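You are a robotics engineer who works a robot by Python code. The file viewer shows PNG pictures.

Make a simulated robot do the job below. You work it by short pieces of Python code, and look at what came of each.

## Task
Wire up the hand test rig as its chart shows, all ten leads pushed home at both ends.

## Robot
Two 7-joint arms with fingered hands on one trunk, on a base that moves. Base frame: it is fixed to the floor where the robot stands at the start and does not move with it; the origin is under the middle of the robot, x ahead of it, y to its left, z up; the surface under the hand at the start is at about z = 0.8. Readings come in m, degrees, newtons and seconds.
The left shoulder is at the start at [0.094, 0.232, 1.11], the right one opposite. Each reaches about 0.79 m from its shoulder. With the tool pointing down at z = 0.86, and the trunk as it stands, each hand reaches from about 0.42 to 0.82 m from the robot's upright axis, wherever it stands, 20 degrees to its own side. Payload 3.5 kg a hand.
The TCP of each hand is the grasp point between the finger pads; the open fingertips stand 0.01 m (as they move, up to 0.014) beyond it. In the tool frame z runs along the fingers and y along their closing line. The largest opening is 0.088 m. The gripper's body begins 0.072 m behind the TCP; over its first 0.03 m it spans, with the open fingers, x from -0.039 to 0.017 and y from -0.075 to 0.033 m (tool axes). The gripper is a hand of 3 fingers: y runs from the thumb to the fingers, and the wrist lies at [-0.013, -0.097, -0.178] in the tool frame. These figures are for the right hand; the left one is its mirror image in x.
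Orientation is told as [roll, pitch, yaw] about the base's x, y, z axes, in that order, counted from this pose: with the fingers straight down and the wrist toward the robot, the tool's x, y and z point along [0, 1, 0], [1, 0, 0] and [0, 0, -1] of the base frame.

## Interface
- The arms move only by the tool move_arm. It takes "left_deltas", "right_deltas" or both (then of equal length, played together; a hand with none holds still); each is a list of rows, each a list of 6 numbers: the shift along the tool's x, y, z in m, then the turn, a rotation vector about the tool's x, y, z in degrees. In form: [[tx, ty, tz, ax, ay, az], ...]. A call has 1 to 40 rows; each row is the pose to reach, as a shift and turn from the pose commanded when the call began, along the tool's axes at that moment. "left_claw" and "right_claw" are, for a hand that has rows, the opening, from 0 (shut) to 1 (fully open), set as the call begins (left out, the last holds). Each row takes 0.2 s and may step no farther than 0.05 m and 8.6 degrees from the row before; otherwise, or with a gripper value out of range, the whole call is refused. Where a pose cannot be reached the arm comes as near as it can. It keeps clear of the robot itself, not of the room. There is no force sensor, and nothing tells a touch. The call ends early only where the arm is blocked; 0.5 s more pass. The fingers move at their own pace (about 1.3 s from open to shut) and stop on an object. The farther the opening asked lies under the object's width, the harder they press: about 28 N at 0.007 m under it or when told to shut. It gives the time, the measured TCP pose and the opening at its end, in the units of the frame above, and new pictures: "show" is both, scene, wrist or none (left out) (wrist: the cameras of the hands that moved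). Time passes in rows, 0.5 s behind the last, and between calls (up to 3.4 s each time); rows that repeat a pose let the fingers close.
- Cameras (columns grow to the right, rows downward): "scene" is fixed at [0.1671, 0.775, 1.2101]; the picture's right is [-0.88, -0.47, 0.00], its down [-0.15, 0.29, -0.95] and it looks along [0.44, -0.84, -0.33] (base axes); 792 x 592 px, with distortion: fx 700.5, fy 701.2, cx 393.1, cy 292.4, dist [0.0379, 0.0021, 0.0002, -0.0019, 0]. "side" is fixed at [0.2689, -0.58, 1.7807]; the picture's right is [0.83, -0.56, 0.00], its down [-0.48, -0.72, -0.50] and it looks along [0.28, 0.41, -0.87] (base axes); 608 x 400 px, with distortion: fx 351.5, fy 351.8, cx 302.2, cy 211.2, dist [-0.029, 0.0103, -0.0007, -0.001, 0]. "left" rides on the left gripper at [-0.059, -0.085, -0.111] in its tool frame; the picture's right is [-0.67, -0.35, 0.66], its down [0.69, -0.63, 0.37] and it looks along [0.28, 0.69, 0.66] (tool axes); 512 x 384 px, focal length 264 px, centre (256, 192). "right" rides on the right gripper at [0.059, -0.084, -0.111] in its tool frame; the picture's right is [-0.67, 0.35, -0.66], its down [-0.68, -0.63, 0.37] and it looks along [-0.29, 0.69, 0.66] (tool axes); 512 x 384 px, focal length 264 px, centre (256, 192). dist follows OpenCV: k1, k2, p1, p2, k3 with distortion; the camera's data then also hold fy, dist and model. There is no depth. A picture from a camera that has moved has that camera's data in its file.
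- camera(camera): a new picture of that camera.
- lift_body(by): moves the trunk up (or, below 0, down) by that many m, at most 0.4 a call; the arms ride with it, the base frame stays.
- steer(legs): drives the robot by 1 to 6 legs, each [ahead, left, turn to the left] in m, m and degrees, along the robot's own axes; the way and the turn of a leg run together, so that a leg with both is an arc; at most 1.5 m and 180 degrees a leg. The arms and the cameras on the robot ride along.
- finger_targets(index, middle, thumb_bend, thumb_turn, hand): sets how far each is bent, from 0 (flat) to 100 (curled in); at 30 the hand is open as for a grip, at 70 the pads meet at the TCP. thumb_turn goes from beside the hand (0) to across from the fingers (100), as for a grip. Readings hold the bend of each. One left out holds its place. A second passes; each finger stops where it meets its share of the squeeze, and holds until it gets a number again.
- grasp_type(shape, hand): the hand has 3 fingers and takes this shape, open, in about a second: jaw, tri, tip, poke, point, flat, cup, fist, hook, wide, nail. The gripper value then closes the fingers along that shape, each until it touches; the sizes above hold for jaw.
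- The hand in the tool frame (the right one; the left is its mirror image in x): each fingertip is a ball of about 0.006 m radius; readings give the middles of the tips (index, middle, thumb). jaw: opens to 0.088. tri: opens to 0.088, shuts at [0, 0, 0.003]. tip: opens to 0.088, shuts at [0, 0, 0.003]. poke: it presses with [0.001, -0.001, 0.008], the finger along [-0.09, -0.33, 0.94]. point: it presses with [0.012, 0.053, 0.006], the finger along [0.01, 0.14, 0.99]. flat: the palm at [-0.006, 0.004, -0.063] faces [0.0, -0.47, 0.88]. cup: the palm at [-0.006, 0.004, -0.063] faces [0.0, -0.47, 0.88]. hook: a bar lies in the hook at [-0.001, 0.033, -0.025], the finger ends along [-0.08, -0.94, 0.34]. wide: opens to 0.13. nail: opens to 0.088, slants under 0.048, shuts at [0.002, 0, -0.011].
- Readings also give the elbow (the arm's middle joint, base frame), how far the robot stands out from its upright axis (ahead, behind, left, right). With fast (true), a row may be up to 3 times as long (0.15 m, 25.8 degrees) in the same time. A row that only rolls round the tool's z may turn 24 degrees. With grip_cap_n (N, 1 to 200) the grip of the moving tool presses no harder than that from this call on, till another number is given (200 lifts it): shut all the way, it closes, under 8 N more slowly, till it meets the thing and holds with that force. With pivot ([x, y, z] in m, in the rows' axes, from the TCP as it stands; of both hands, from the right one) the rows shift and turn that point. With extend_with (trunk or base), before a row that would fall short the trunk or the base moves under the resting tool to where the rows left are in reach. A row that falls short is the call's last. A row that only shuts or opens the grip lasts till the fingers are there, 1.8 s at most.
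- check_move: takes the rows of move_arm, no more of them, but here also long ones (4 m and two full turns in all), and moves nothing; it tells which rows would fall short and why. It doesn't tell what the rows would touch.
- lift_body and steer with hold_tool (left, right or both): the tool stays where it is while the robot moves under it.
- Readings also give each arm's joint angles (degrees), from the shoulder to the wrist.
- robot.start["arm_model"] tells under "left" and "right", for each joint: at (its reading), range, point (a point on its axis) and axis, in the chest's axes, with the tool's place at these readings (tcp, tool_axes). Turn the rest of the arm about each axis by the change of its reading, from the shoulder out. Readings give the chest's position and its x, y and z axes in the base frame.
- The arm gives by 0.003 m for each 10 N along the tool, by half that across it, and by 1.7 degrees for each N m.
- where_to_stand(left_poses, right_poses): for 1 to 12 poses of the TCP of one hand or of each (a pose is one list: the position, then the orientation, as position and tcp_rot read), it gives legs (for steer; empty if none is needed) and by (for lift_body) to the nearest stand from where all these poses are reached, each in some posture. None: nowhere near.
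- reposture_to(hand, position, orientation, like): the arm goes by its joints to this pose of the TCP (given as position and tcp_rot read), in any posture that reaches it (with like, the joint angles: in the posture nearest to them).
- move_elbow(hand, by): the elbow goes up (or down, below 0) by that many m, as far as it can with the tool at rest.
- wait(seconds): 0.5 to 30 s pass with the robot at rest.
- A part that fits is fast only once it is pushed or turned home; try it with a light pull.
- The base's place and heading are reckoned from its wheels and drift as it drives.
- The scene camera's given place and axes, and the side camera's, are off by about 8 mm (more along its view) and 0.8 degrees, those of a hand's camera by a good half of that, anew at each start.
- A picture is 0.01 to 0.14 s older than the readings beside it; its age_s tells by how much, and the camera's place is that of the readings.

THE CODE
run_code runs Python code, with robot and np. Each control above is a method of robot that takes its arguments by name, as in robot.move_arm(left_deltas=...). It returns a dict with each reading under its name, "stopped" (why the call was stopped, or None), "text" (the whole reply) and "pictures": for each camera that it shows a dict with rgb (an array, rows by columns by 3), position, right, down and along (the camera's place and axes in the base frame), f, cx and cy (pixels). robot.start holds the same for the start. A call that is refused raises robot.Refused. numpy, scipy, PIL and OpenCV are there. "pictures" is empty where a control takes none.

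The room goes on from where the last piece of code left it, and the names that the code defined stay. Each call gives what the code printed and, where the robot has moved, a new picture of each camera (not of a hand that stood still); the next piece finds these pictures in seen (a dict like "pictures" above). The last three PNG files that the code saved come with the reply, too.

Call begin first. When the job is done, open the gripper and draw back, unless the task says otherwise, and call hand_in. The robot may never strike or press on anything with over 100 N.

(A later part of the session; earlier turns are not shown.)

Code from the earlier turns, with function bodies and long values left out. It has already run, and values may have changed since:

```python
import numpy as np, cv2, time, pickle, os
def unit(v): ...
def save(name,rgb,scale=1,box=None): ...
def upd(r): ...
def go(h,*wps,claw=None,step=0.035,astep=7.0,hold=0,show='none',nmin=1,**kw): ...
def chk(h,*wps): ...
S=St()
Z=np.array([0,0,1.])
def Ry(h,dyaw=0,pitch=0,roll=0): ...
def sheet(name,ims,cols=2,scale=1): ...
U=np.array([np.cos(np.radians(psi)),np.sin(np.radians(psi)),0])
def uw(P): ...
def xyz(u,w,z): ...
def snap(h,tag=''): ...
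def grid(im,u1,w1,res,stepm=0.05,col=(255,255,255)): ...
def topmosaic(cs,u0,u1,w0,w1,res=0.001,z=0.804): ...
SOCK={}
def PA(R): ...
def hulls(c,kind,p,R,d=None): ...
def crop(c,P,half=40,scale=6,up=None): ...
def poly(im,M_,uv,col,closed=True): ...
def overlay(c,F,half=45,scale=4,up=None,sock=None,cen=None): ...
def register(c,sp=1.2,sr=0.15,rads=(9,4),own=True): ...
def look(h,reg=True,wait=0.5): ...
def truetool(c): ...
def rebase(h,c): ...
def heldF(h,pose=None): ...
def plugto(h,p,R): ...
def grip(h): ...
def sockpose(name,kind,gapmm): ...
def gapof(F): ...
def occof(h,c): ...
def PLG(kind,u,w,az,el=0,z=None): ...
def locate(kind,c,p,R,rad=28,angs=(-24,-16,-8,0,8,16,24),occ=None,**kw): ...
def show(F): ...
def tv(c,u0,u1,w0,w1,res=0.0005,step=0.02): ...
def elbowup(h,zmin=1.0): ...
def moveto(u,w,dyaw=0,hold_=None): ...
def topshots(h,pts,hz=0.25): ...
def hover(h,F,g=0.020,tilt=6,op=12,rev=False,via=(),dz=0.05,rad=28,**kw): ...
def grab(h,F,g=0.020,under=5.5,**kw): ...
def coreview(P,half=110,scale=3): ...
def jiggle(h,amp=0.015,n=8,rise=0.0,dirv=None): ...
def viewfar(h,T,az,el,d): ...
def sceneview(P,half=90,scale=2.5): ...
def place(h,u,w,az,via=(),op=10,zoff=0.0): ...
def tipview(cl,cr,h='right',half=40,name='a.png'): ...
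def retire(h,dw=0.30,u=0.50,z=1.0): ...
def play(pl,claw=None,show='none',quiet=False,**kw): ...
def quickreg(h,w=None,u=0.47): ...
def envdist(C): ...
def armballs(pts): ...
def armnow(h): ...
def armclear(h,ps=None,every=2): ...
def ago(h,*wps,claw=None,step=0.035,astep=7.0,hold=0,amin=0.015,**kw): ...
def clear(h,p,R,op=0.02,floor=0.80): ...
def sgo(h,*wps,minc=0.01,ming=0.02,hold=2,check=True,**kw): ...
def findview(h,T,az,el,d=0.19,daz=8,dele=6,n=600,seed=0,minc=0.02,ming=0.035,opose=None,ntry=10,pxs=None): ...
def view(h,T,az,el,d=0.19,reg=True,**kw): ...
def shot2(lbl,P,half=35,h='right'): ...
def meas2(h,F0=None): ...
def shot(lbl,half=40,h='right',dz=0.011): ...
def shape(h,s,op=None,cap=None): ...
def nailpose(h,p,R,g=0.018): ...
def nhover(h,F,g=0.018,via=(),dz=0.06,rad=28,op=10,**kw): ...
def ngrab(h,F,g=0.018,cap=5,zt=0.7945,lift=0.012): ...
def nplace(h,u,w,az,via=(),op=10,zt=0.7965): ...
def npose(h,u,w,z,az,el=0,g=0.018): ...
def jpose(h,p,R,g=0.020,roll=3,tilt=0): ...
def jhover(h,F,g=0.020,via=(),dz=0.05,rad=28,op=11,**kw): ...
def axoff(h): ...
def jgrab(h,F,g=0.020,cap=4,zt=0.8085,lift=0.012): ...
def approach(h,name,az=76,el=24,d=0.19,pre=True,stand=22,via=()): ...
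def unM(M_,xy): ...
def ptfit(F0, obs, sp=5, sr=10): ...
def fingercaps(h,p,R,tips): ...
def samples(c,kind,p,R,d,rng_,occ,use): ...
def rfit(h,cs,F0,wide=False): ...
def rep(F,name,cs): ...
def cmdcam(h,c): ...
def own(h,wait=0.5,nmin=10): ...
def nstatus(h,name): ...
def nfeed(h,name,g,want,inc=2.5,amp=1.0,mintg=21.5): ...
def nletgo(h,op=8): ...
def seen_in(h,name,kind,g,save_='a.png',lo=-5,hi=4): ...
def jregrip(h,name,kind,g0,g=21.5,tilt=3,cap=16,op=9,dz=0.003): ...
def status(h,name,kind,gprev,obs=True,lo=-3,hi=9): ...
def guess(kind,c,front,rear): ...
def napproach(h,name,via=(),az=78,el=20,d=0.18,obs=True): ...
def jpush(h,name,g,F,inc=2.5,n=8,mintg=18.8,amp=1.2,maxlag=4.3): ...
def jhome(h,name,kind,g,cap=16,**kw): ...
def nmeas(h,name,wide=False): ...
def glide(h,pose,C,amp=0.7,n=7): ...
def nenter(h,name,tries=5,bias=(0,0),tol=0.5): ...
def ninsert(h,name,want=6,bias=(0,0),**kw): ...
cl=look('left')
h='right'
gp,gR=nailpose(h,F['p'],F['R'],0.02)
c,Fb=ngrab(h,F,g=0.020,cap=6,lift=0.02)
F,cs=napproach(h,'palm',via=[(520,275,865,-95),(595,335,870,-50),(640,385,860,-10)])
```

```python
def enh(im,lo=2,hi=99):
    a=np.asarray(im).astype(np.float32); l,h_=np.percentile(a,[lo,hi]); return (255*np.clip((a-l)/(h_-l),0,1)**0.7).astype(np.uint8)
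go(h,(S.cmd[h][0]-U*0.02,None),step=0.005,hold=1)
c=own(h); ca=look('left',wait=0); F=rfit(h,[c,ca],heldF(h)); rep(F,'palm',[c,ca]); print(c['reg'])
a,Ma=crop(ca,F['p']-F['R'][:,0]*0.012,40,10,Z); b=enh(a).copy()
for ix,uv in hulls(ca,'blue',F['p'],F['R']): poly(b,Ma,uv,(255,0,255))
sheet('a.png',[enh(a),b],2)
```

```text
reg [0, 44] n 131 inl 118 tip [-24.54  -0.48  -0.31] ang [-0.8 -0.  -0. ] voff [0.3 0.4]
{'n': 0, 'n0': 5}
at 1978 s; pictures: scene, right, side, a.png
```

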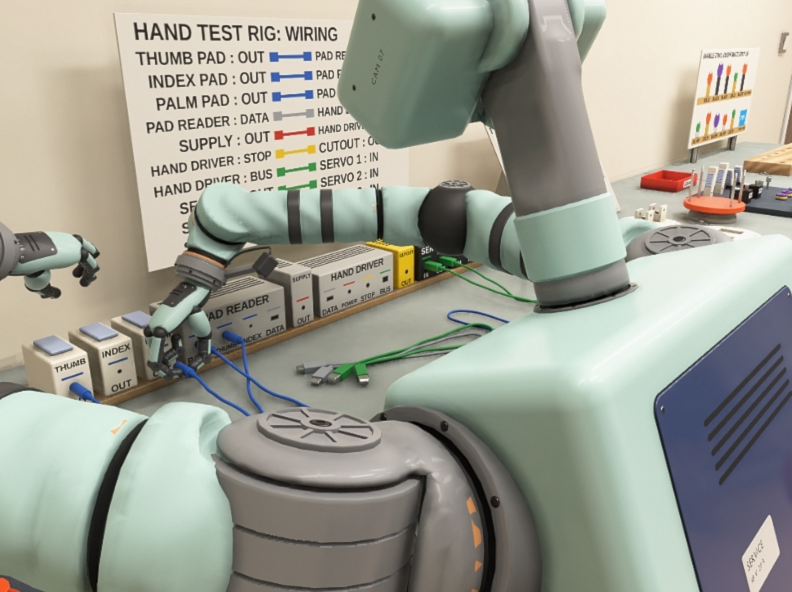

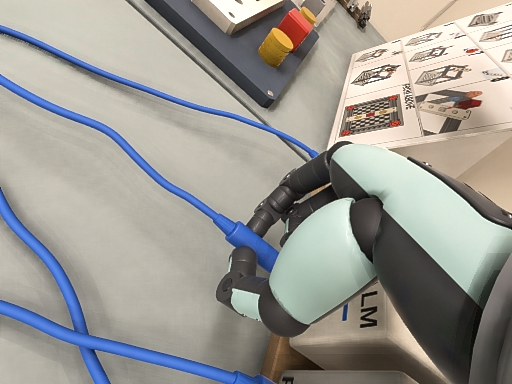

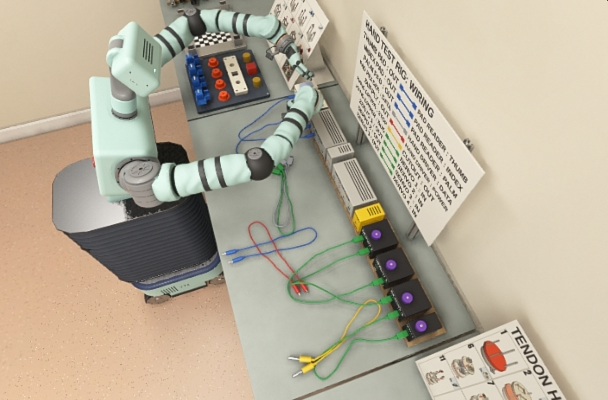

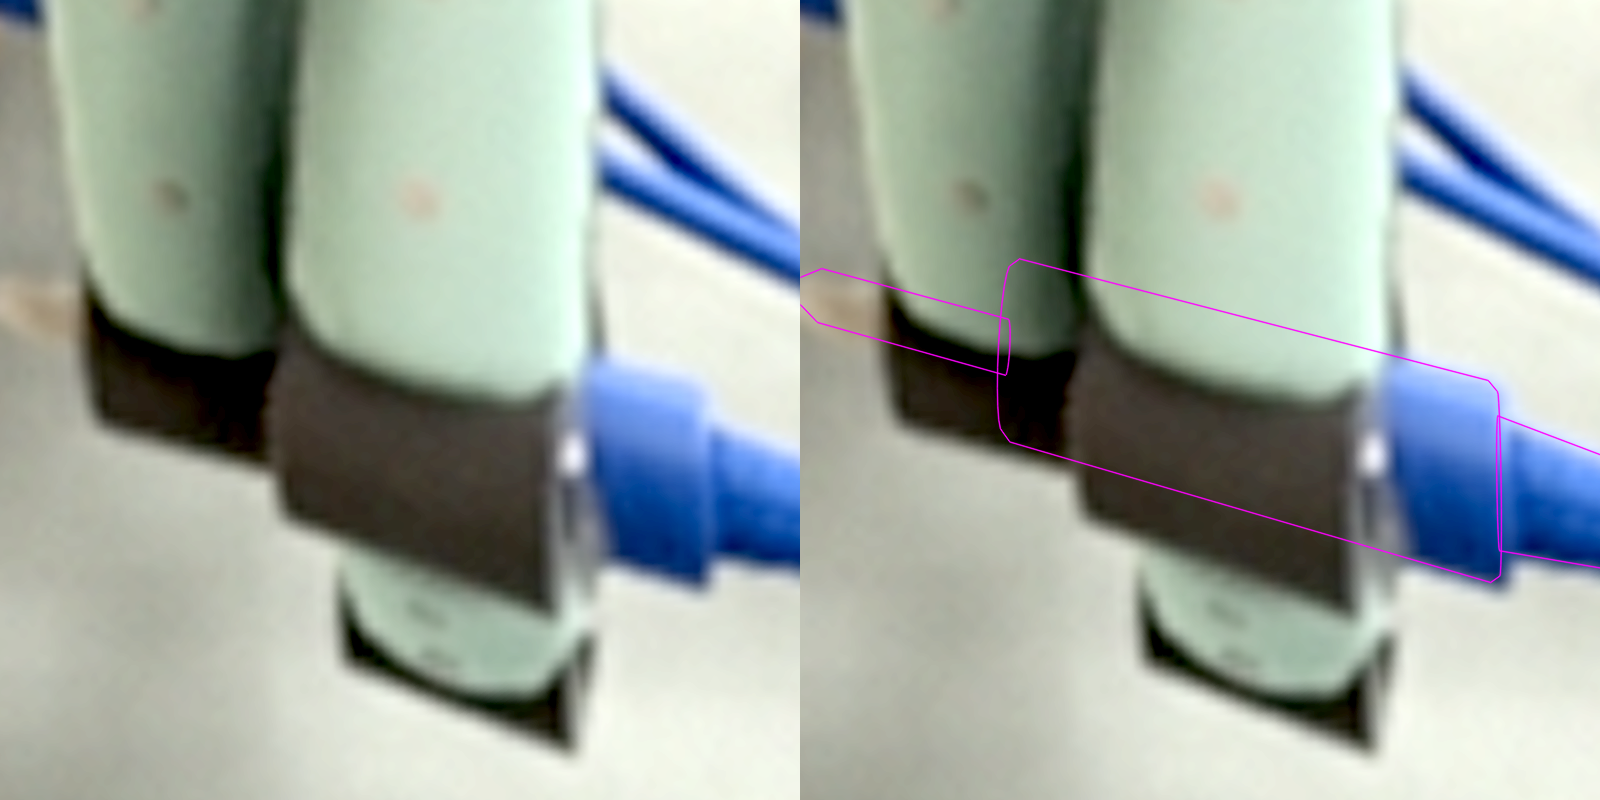

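```python
for gm in (62,52,42,30):
    go(h,plugto(h,*sockpose('palm','blue',gm)),step=0.006,hold=1); c=own(h,nmin=8); print(gm,c['reg'],c['e'])
F,cs=nmeas(h,'palm')
```

```text
62 {'n': 22, 'med': 0.19, 'dx': array([-1.04,  0.93,  0.39, -0.12,  0.02,  0.13]), 'sd': array([0.48, 0.39, 0.33, 0.1 , 0.12, 0.13])} (array([-1.3,  0.8,  0.2]), array([-0.12,  0.02,  0.13]))
52 {'n': 14, 'med': 0.17, 'dx': array([-0.25, -0.04,  0.7 , -0.05, -0.03,  0.  ]), 'sd': array([0.49, 0.4 , 0.36, 0.11, 0.12, 0.14])} (array([-0.2, -0.1,  0.7]), array([-0.05, -0.03,  0.  ]))
42 {'n': 0, 'n0': 6} None
30 {'n': 0, 'n0': 1} None
 reg [0, 44] n 129 inl 110 tip [-15.71   0.53  -0.46] ang [-0.   0.8 -0. ] voff [0.2 0.3]
at 1986 s; pictures: scene, right, side
```

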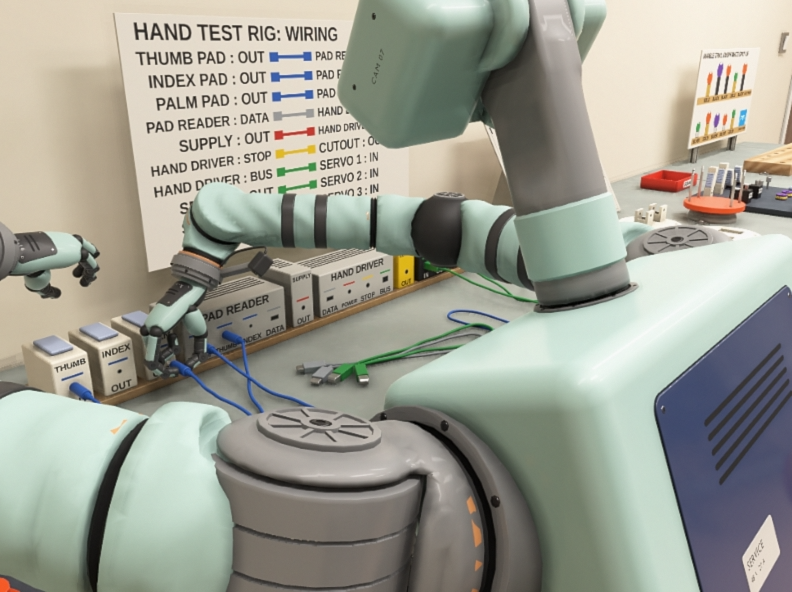

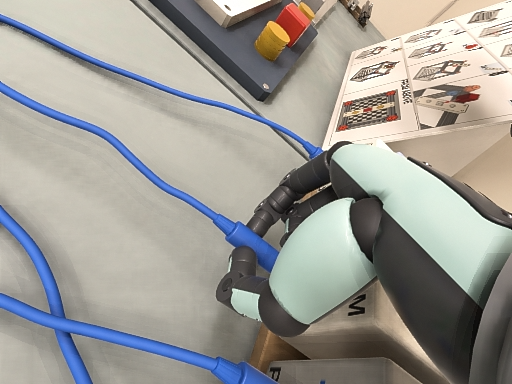

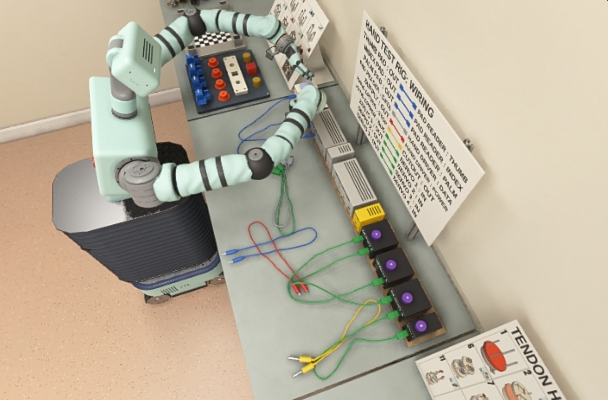

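```python
go(h,plugto(h,*sockpose('palm','blue',21)),step=0.005,hold=1); F,cs=nmeas(h,'palm')
r=nenter(h,'palm',bias=(0.3,0.8),tries=4)
if r: g,F,cs=nfeed(h,'palm',r[0],6.5,mintg=23.5)
else: F,cs=nmeas(h,'palm')
sheet('a.png',[overlay(c_,F,40,6,Z) for c_ in cs]+[enh(crop(cs[1],xyz(*SOCK['palm'])-U*0.008,20,12,Z)[0])],3)
```

```text
reg [0, 39] n 130 inl 109 tip [-6.93 -0.41  0.77] ang [ 0.   0.3 -0. ] voff [0.4 0.4]
 reg [0, 35] n 130 inl 109 tip [-2.16  0.05  1.51] ang [-0.2  0.9 -0. ] voff [0.4 0.4]
 reg [0, 36] n 133 inl 113 tip [-2.21  0.31  1.05] ang [-0.1  0.6  0. ] voff [0.4 0.4]
 tcp gap 30.1 e None | plug gap 12.6 tip [1.37 0.08 1.93] ang [-0.4  2.1  0. ] inl 115 inhand [-15.2  -2.  -14.8] w 0.0068
 tcp gap 27.6 e None | plug gap 10.9 tip [3.12 0.14 2.15] ang [-0.2  2.4  0. ] inl 119 inhand [-14.5  -2.  -14.8] w 0.0071
 tcp gap 25.1 e None | plug gap 8.2 tip [ 5.79 -0.28  1.97] ang [-0.8  1.9  0. ] inl 117 inhand [-14.7  -2.3 -14.8] w 0.0071
 tcp gap 23.5 e None | plug gap 7.4 tip [ 6.55 -0.8   1.6 ] ang [-1.6  1.2  0.1] inl 117 inhand [-13.9  -2.6 -14.5] w 0.007
at 2001 s; pictures: scene, right, side, a.png
```

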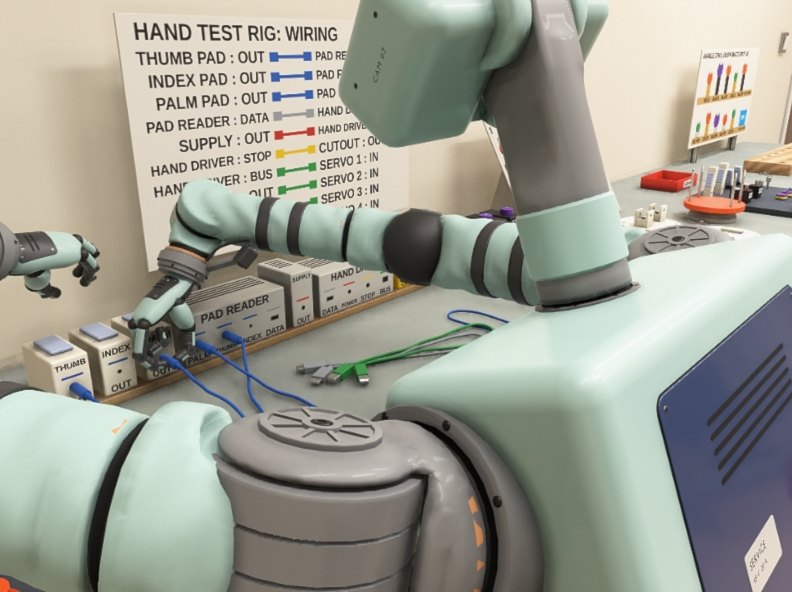

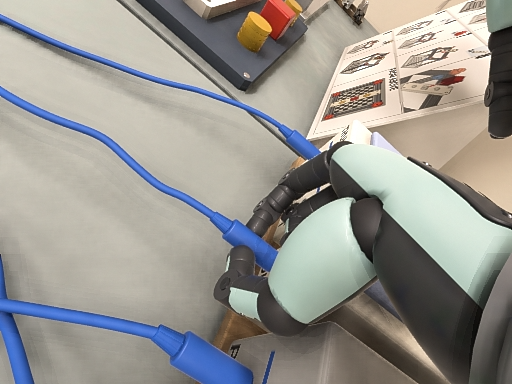

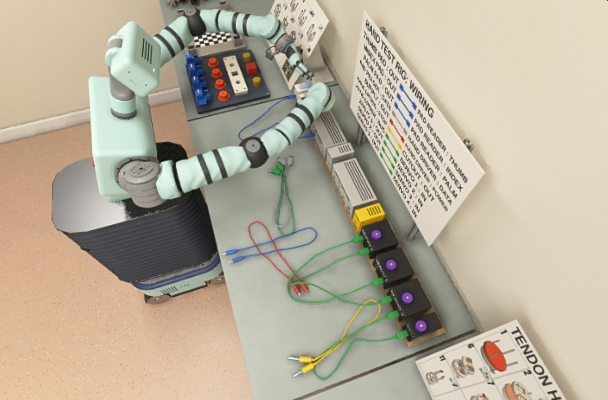

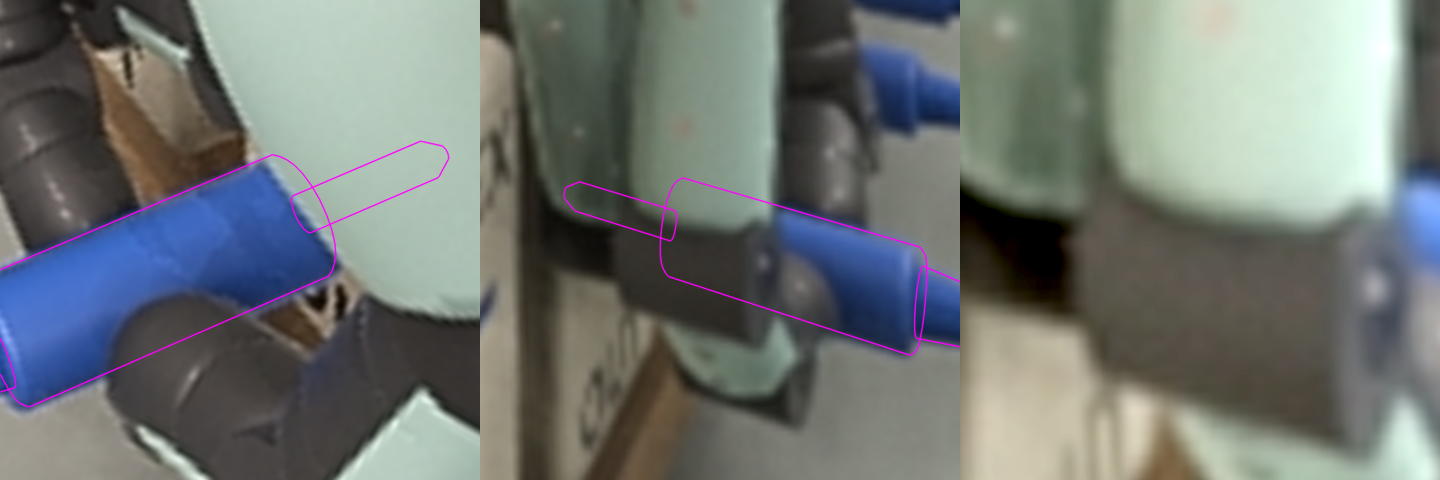

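```python
nletgo(h); F,cs=seen_in(h,'palm','blue',7,'b.png'); g=gapof(F)
assert F['inl']>50 and g<11
elbowup(h,1.0)
r=jhome(h,'palm','blue',g)
```

```text
SEEN palm front [708.1 394.2 840.6] ang [-0.1  2.4  0. ] n 135 med 0.19 q  gap 6.7 tip [7.26 2.38 1.88] [41, 0]
 regrip e None
 tcp gap 24.9 lag [ 3.3 -0.5  0.4] | plug gap 5.0 off [ 0. -0.] ang [ 0.6 -1.1  0. ] n 14 w 0.0077 reg [0, 35]
 tcp gap 23.3 lag [ 2.4 -0.1  1.1] | plug gap 3.9 off [-0.1  0.1] ang [ 0.7 -1.2  0. ] n 14 w 0.007 reg [0, 34]
 tcp gap 24.4 lag [-1.2  1.2 -0.1] | plug gap 5.7 off [-0.1  0.1] ang [ 0.8 -1.4  0. ] n 15 w 0.0069 reg [0, 30]
 tcp gap 21.8 lag [-1.1 -0.6 -0.2] | plug gap 3.7 off [ 0. -0.] ang [ 1.  -1.8  0. ] n 17 w 0.007 reg [0, 29]
 tcp gap 19.4 lag [-0.8  0.3  0.6] | plug gap 1.4 off [-0.1  0.1] ang [ 0.7 -1.2  0. ] n 26 w 0.0076 reg [0, 28]
 tcp gap 18.1 lag [-0.1 -1.4  1.4] | plug gap 0.6 off [-0.   0.1] ang [ 0.4 -0.8  0. ] n 24 w 0.007 reg [0, 26]
SEEN palm front [714.2 391.7 839.8] ang [ 0.2 -0.2  0. ] n 160 med 0.17 q  gap 0.6 tip [13.36  0.02  0.39] [38, 10]
at 2037 s; pictures: scene, right, side, b.png, a.png
```

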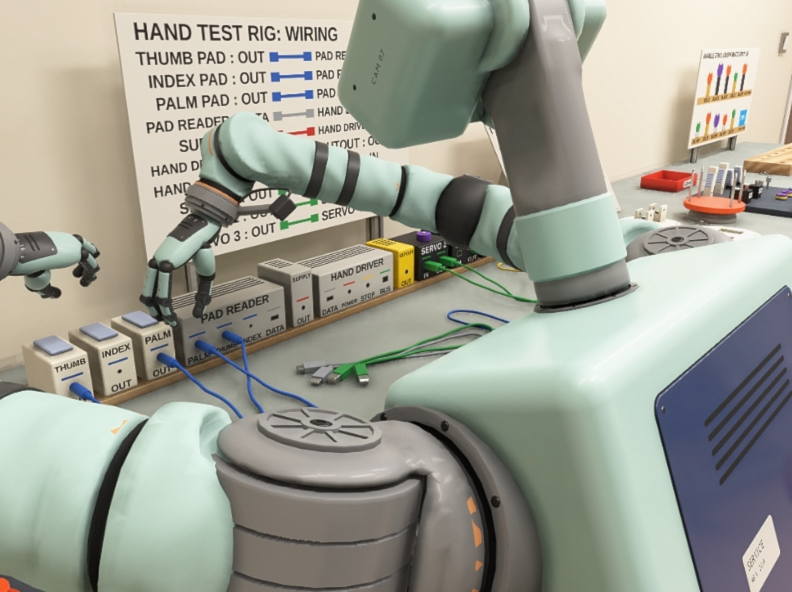

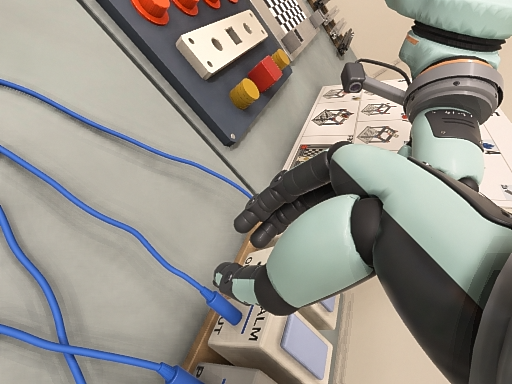

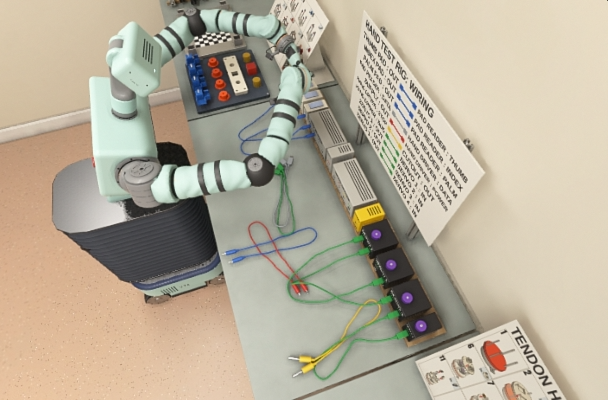

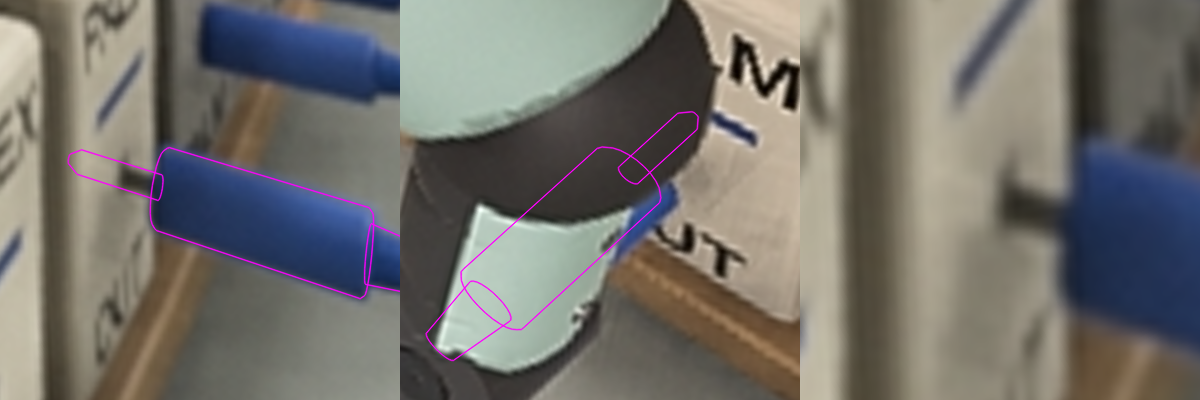

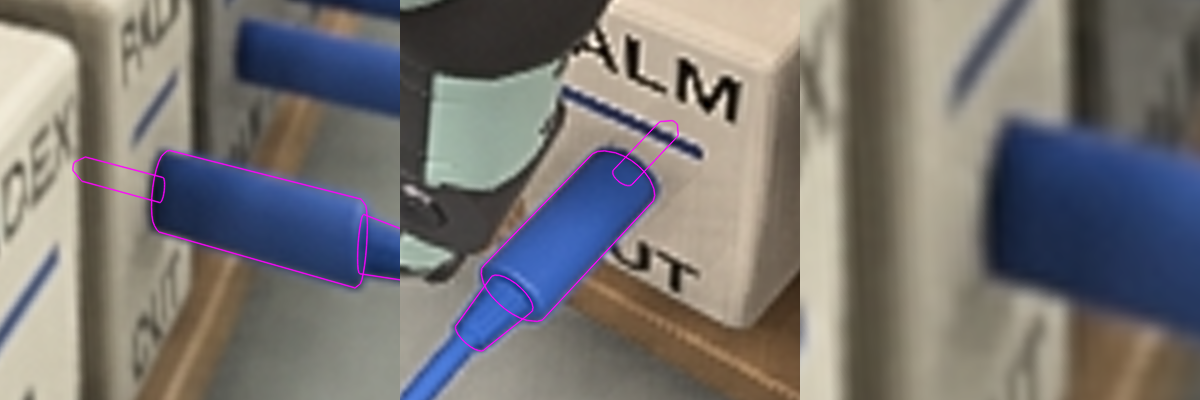

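```python
src='''
def own(h,wait=0.5,nmin=10,free=False):
    if wait: upd(robot.wait(seconds=wait))
    cr=snap(h); c0=cmdcam(h,cr); c=register(c0,sp=0.8,sr=0.15)
    if c['reg']['n']<nmin and free: c=register(cr)
    if c['reg']['n']>=nmin: c['e']=rebase(h,c)
    else:
        n=c['reg']['n']
        if free: p,R=truetool(cr); S.cmd[h]=(0.3*S.cmd[h][0]+0.7*p,R); c0=cmdcam(h,cr)
        c=dict(c0); c['reg']=dict(n=0,n0=n); c['e']=None
    c['use']=(0,2); S.pics[-1]=c; return c
'''+open('lib43.py').read().replace('c=own(h); go(h,(tp,tR),step=0.005','c=own(h,free=True); go(h,(tp,tR),step=0.005')+open('lib42.py').read().replace('c=own(h);','c=own(h,free=True);')
open('lib48.py','w').write(src); exec(src)
retire('left',0.30,0.5,1.05); retire('right',0.28); moveto(0.03,0.15); quickreg('right',0.05)
cs=topshots('right',[(0.53,0.07),(0.55,0.20)],0.19)
im=grid(topmosaic(cs,0.42,0.70,-0.04,0.34,0.0003),0.70,0.34,0.0003,0.02); save('a.png',im)
save('b.png',crop(cs[1],xyz(0.575,0.215,0.805),75,7,U)[0])
```

```text
base [ 0.033  0.147 -0.085]
restand {'n': 210, 'med': 0.06, 'dx': array([ 0.1 ,  1.34, -0.38,  0.04,  0.06,  0.03]), 'sd': array([0.27, 0.16, 0.39, 0.02, 0.09, 0.02])}
at 2055 s; pictures: scene, right, left, side, a.png, b.png
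```

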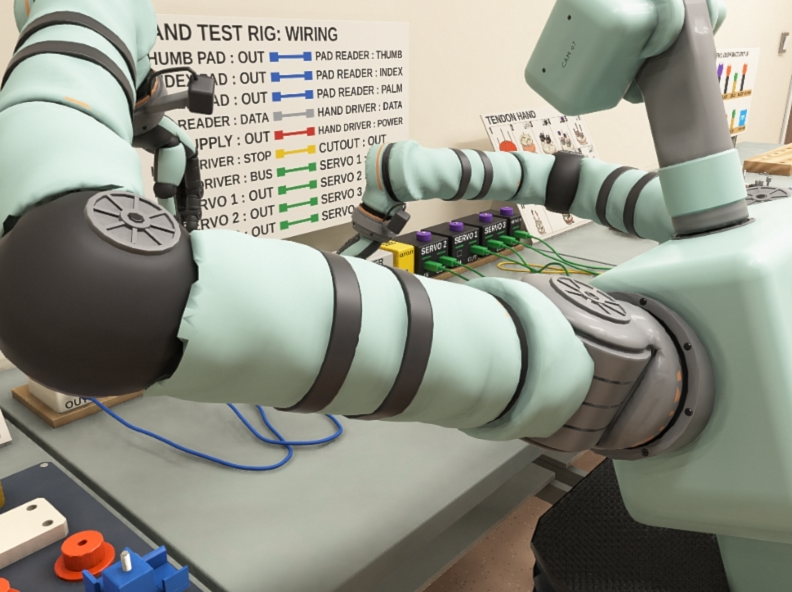

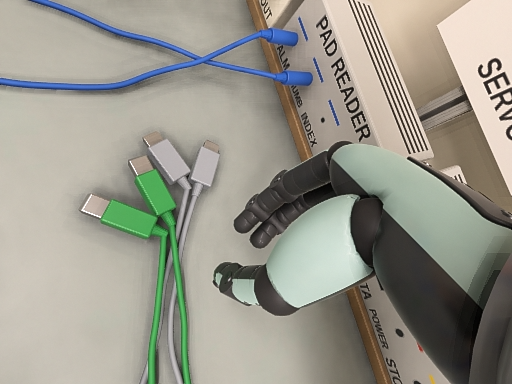

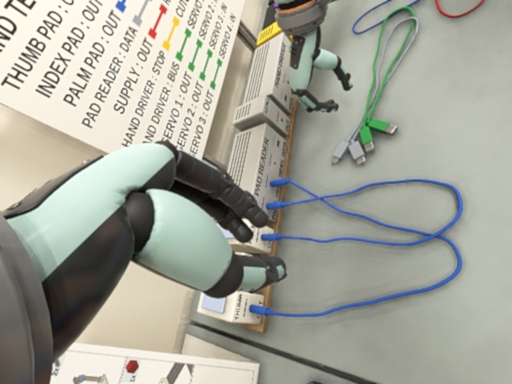

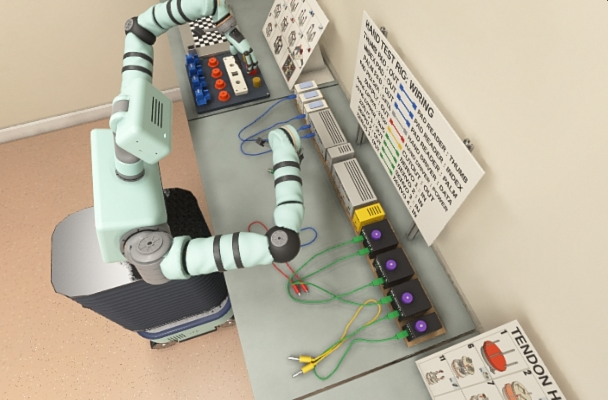

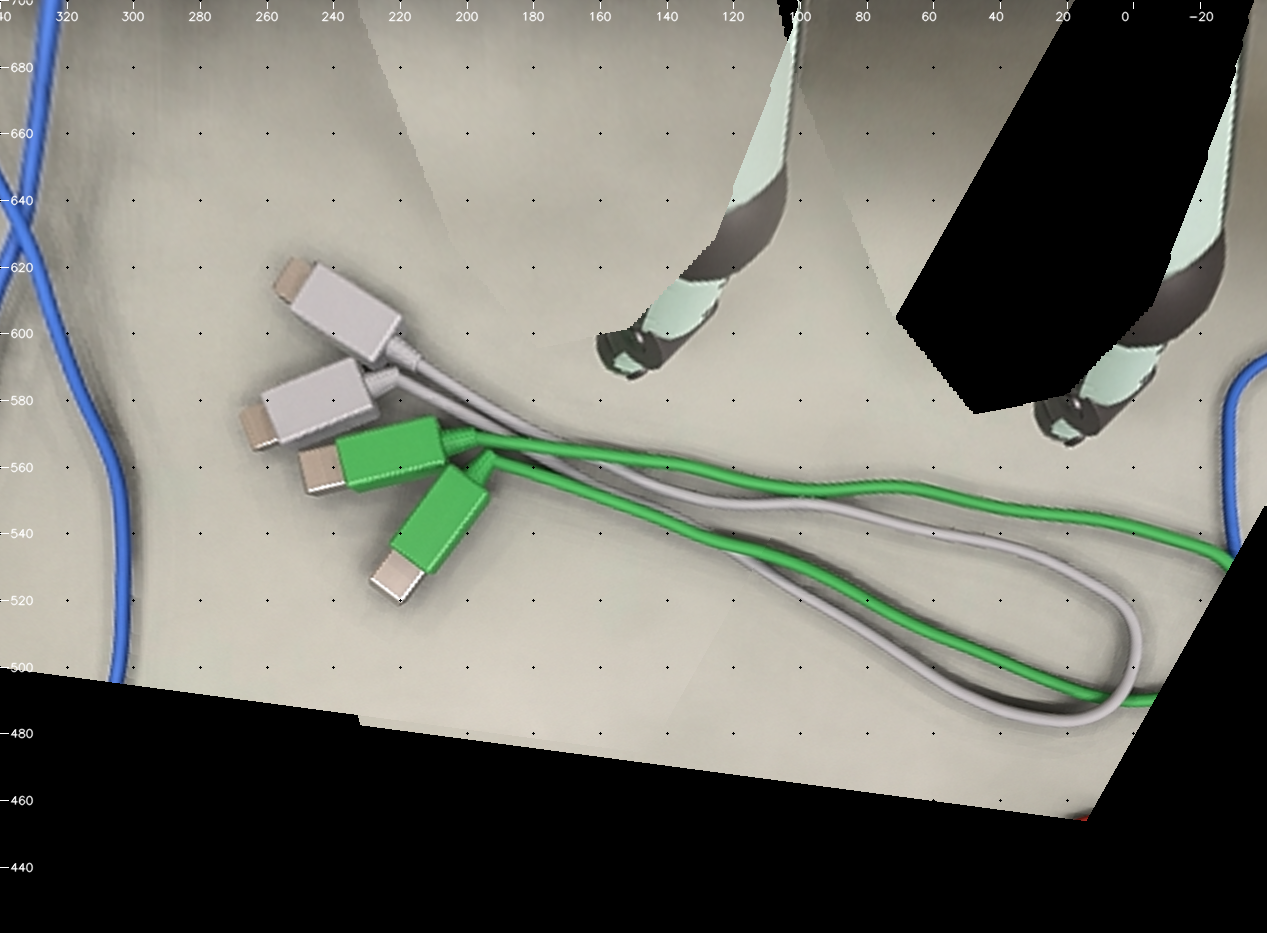

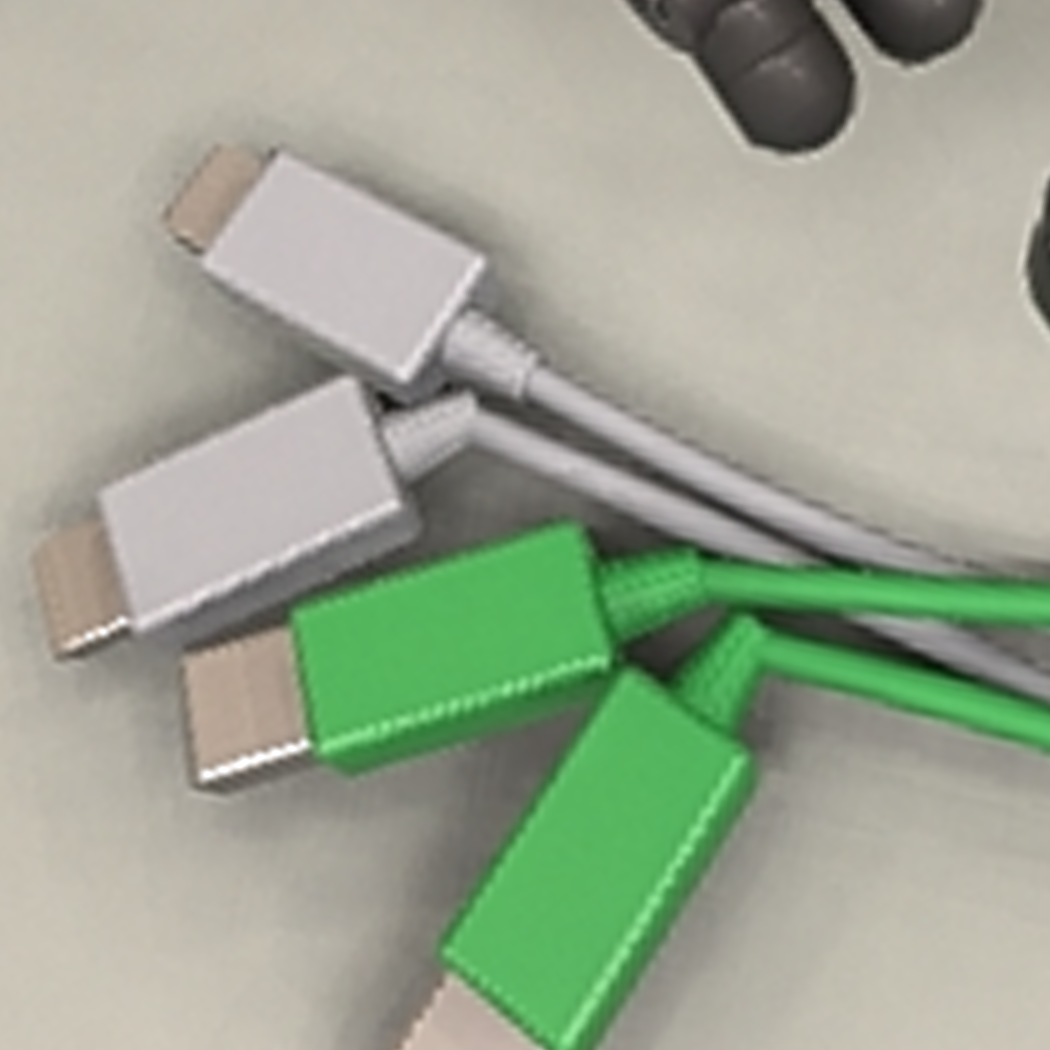

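```python
src='''
def poke(h,pts,yaw=0,step=0.004,up=0.05,via=()):
    # pts: (u,w,height of the finger's lowest point above the table) in mm
    R=Ry(h,yaw); off=np.array([0.001*(1 if h=='right' else -1),0.001,0.0025]); P=[xyz(q[0]/1000,q[1]/1000,0.8+q[2]/1000+0.0062)-R@off for q in pts]
    sgo(h,*via,(P[0]+Z*up,R),hold=1)
    if S.r[h+'_shape']!='poke': upd(robot.grasp_type(shape='poke',hand=h))
    elbowup(h,1.0); c=own(h,free=True); t=np.array(S.r[h+'_fingertips'][0]); print('poke tip',t*1000,'reg',c['reg']['n'])
    P=[xyz(q[0]/1000,q[1]/1000,0.8+q[2]/1000+0.0062)-R@(0.5*(t+off)) for q in pts]
    go(h,(P[0]+Z*0.02,R),step=0.012); go(h,(P[0],R),step=0.004,hold=1); c1=look(h,False,wait=0)
    go(h,*[(p,R) for p in P[1:]],step=step,hold=1); go(h,(P[-1]+unit(P[-2]-P[-1])*0.003+Z*0.002,R),(P[-1]+Z*up,R),step=0.01,hold=1)
    return c1,look(h)
'''
open('lib49.py','w').write(src); exec(src)
h='right'
c1,c2=poke(h,[(540,236,2),(525,211,2)],yaw=-30)
save('a.png',tv(c2,0.48,0.66,0.13,0.31,0.00025)); save('b.png',c1['rgb'],1.5)
```

```text
elbow right 0.9837 -> 1.0051 None
poke tip [1.3 0.1 2.2] reg 70
at 2065 s; pictures: scene, right, side, a.png, b.png
```

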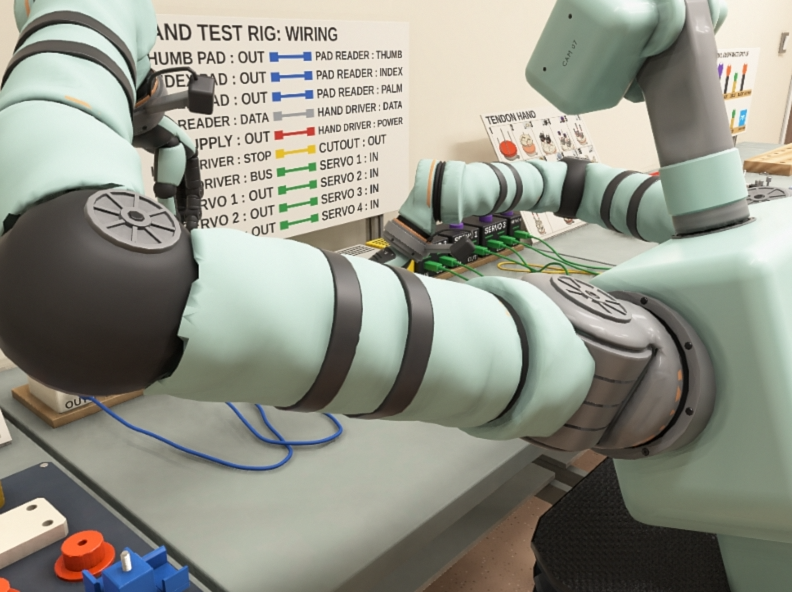

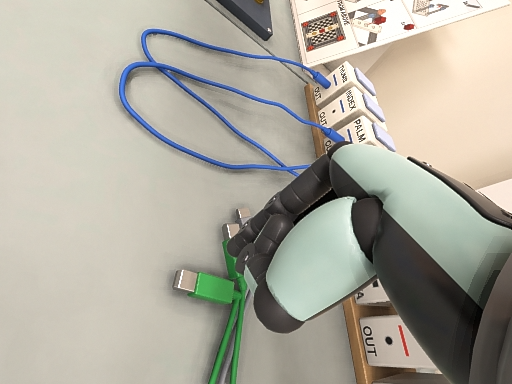

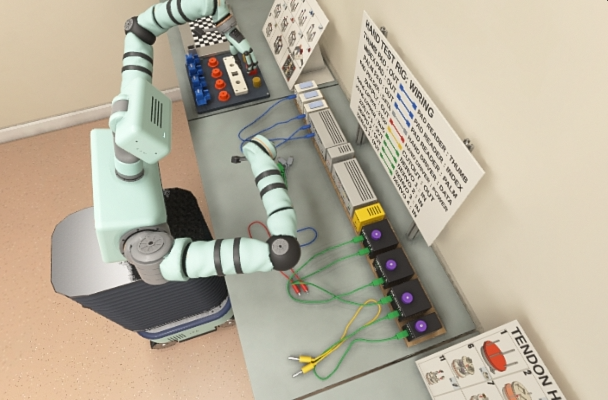

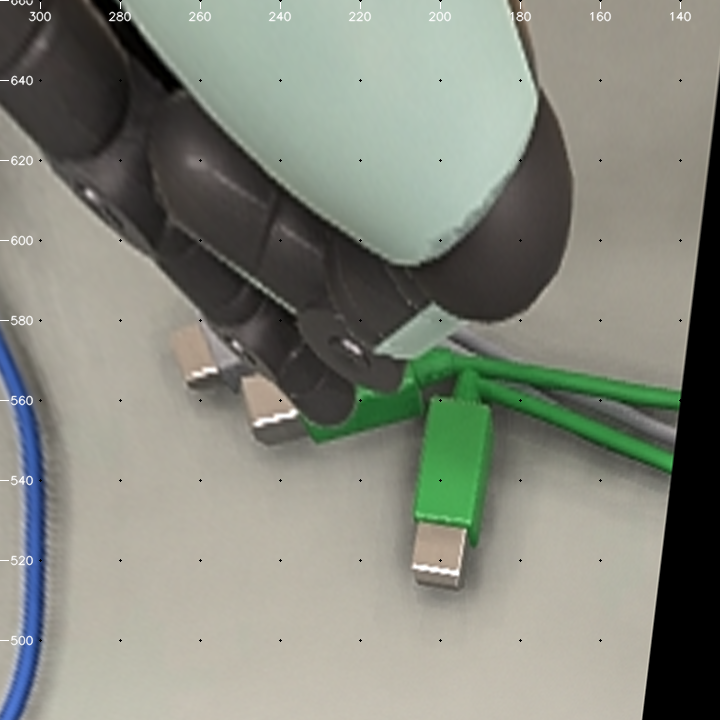

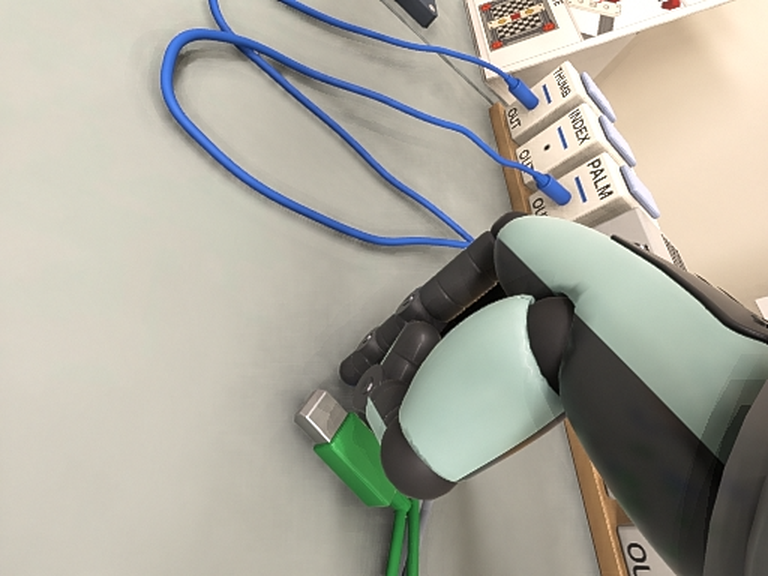

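```python
shape(h,'jaw',26,12)
F=PLG('green',528.5,199,175)
c,F=hover(h,F,g=0.009,tilt=0,op=9,rev=True,rad=14,angs=(-8,0,8)); save('a.png',overlay(c,F,60,5))
```

```text
elbow right 0.9826 -> 1.0079 None
hover front [527.8 198.7 805.7] ang [171.1   0.   -0.1] n 136 med 0.12 q 0.8 reg 41
at 2072 s; pictures: scene, right, side, a.png
```

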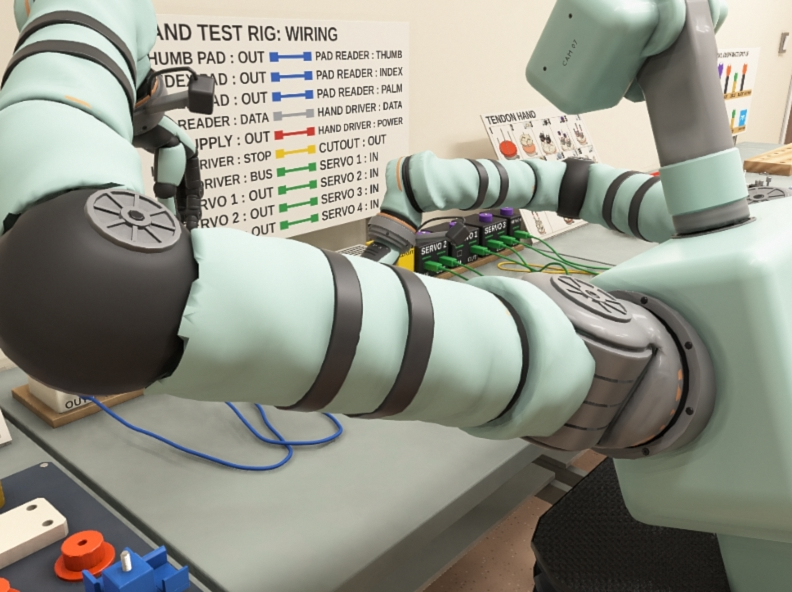

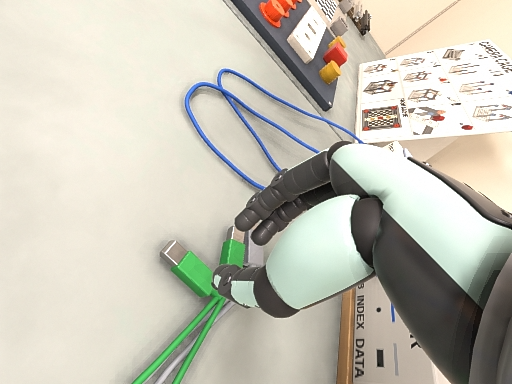

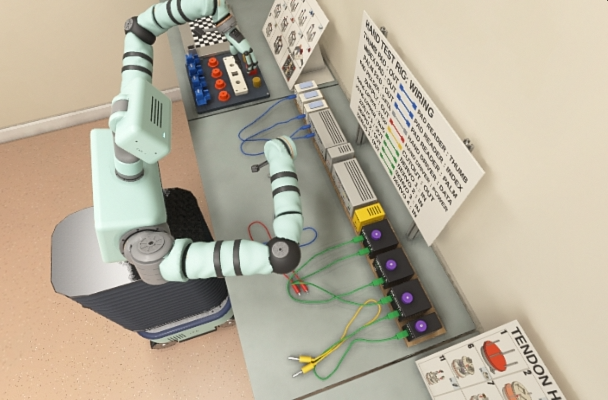

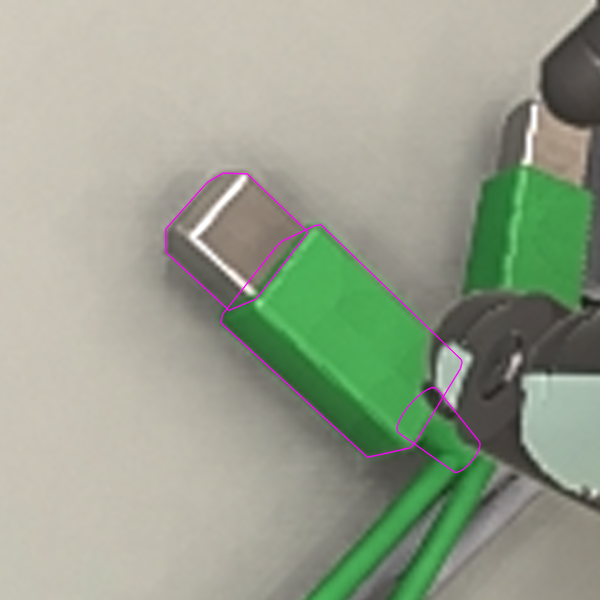

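```python
c,Fb=grab(h,F,g=0.010,tilt=0,rev=True,under=6,lift=0.015)
FA1=place(h,470,222,125,via=[(505,205,832,160)])
c=look(h); FA1=locate('green',c,FA1['p'],FA1['R'],occ=occof(h,c)); print(show(FA1))
go(h,(S.cmd[h][0]+Z*0.03,None))
cs=topshots('right',[(0.55,0.20)],0.19); save('a.png',tv(cs[0],0.44,0.66,0.10,0.32,0.00025))
```

```text
held front [528.5 197.5 821.3] ang [173.4   2.8   1. ] n 50 med 0.04 q  [ 0.011 -0.001  0.003] (0.0117, [[4.4, 10.3, 2.7], [-9.3, 9.9, 3.1], [0.1, -12.7, 2.2]], [67.0, 66.0, 63.0, 100.0])
front [470.3 226.5 805.7] ang [119.9   0.   -0.1] n 139 med 0.14 q 0.8
at 2089 s; pictures: scene, right, side, a.png
```

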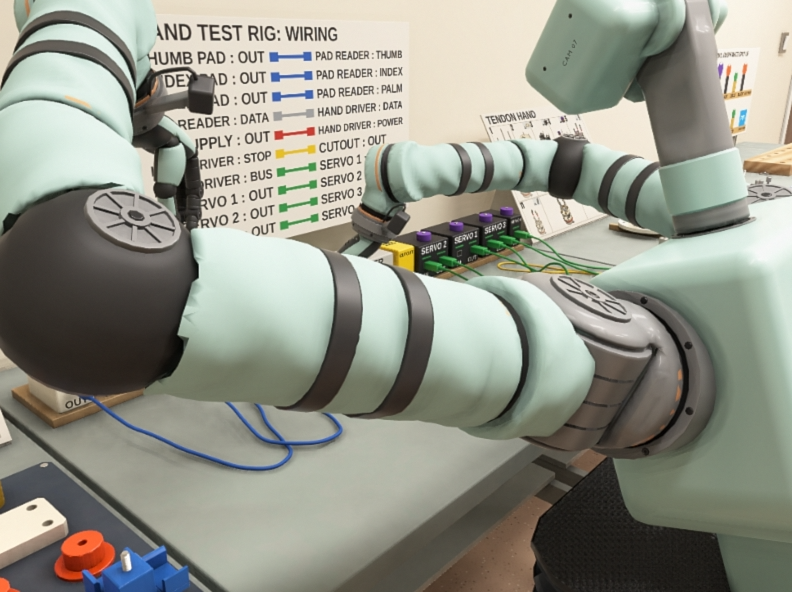

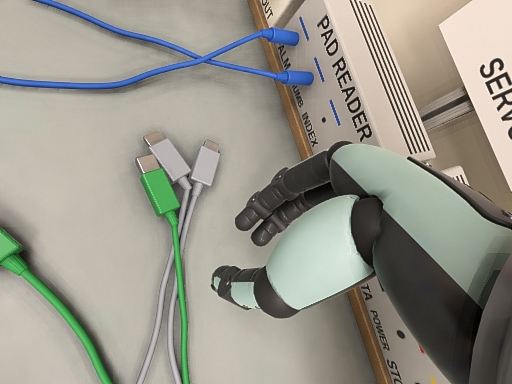

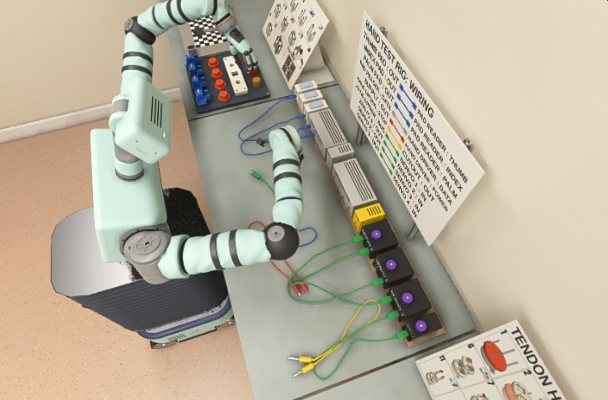

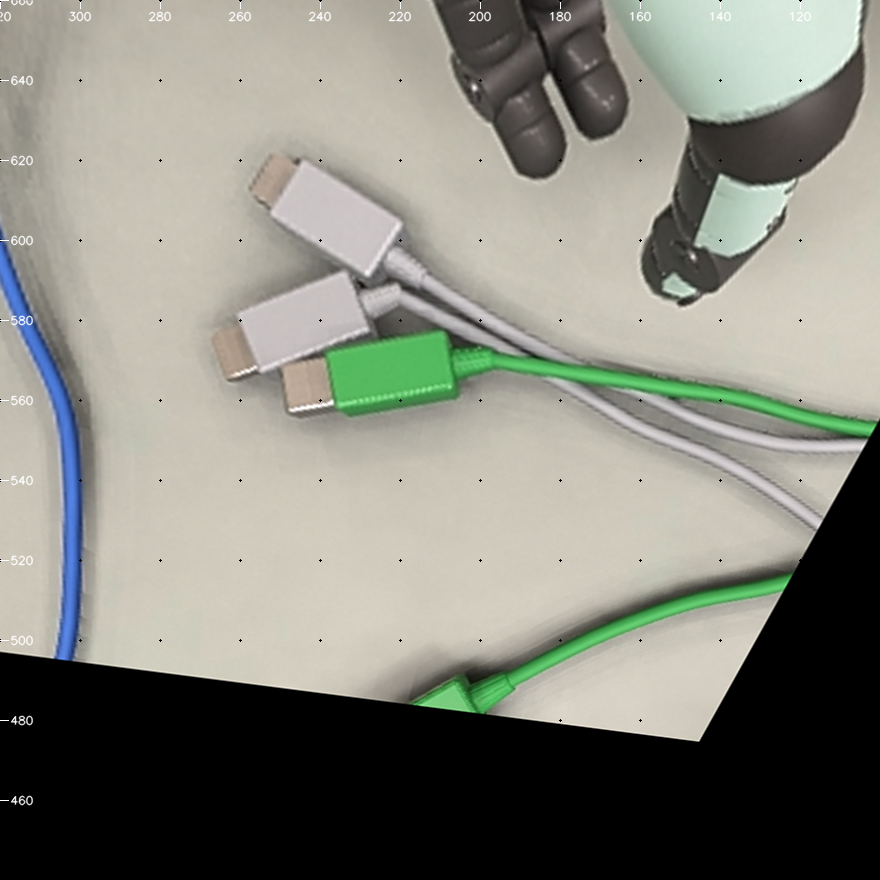

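```python
c1,c2=poke(h,[(584,223,8.8),(568,223,8.6),(561,223,5),(546,223,4)],yaw=-60)
go(h,(S.cmd[h][0]+Z*0.03,None)); shape(h,'jaw',26,12)
cs=topshots('right',[(0.55,0.20)],0.19); save('a.png',tv(cs[0],0.44,0.66,0.10,0.32,0.00025))
```

```text
poke tip [2.1 1.6 2.9] reg 125
at 2106 s; pictures: scene, side, a.png
```

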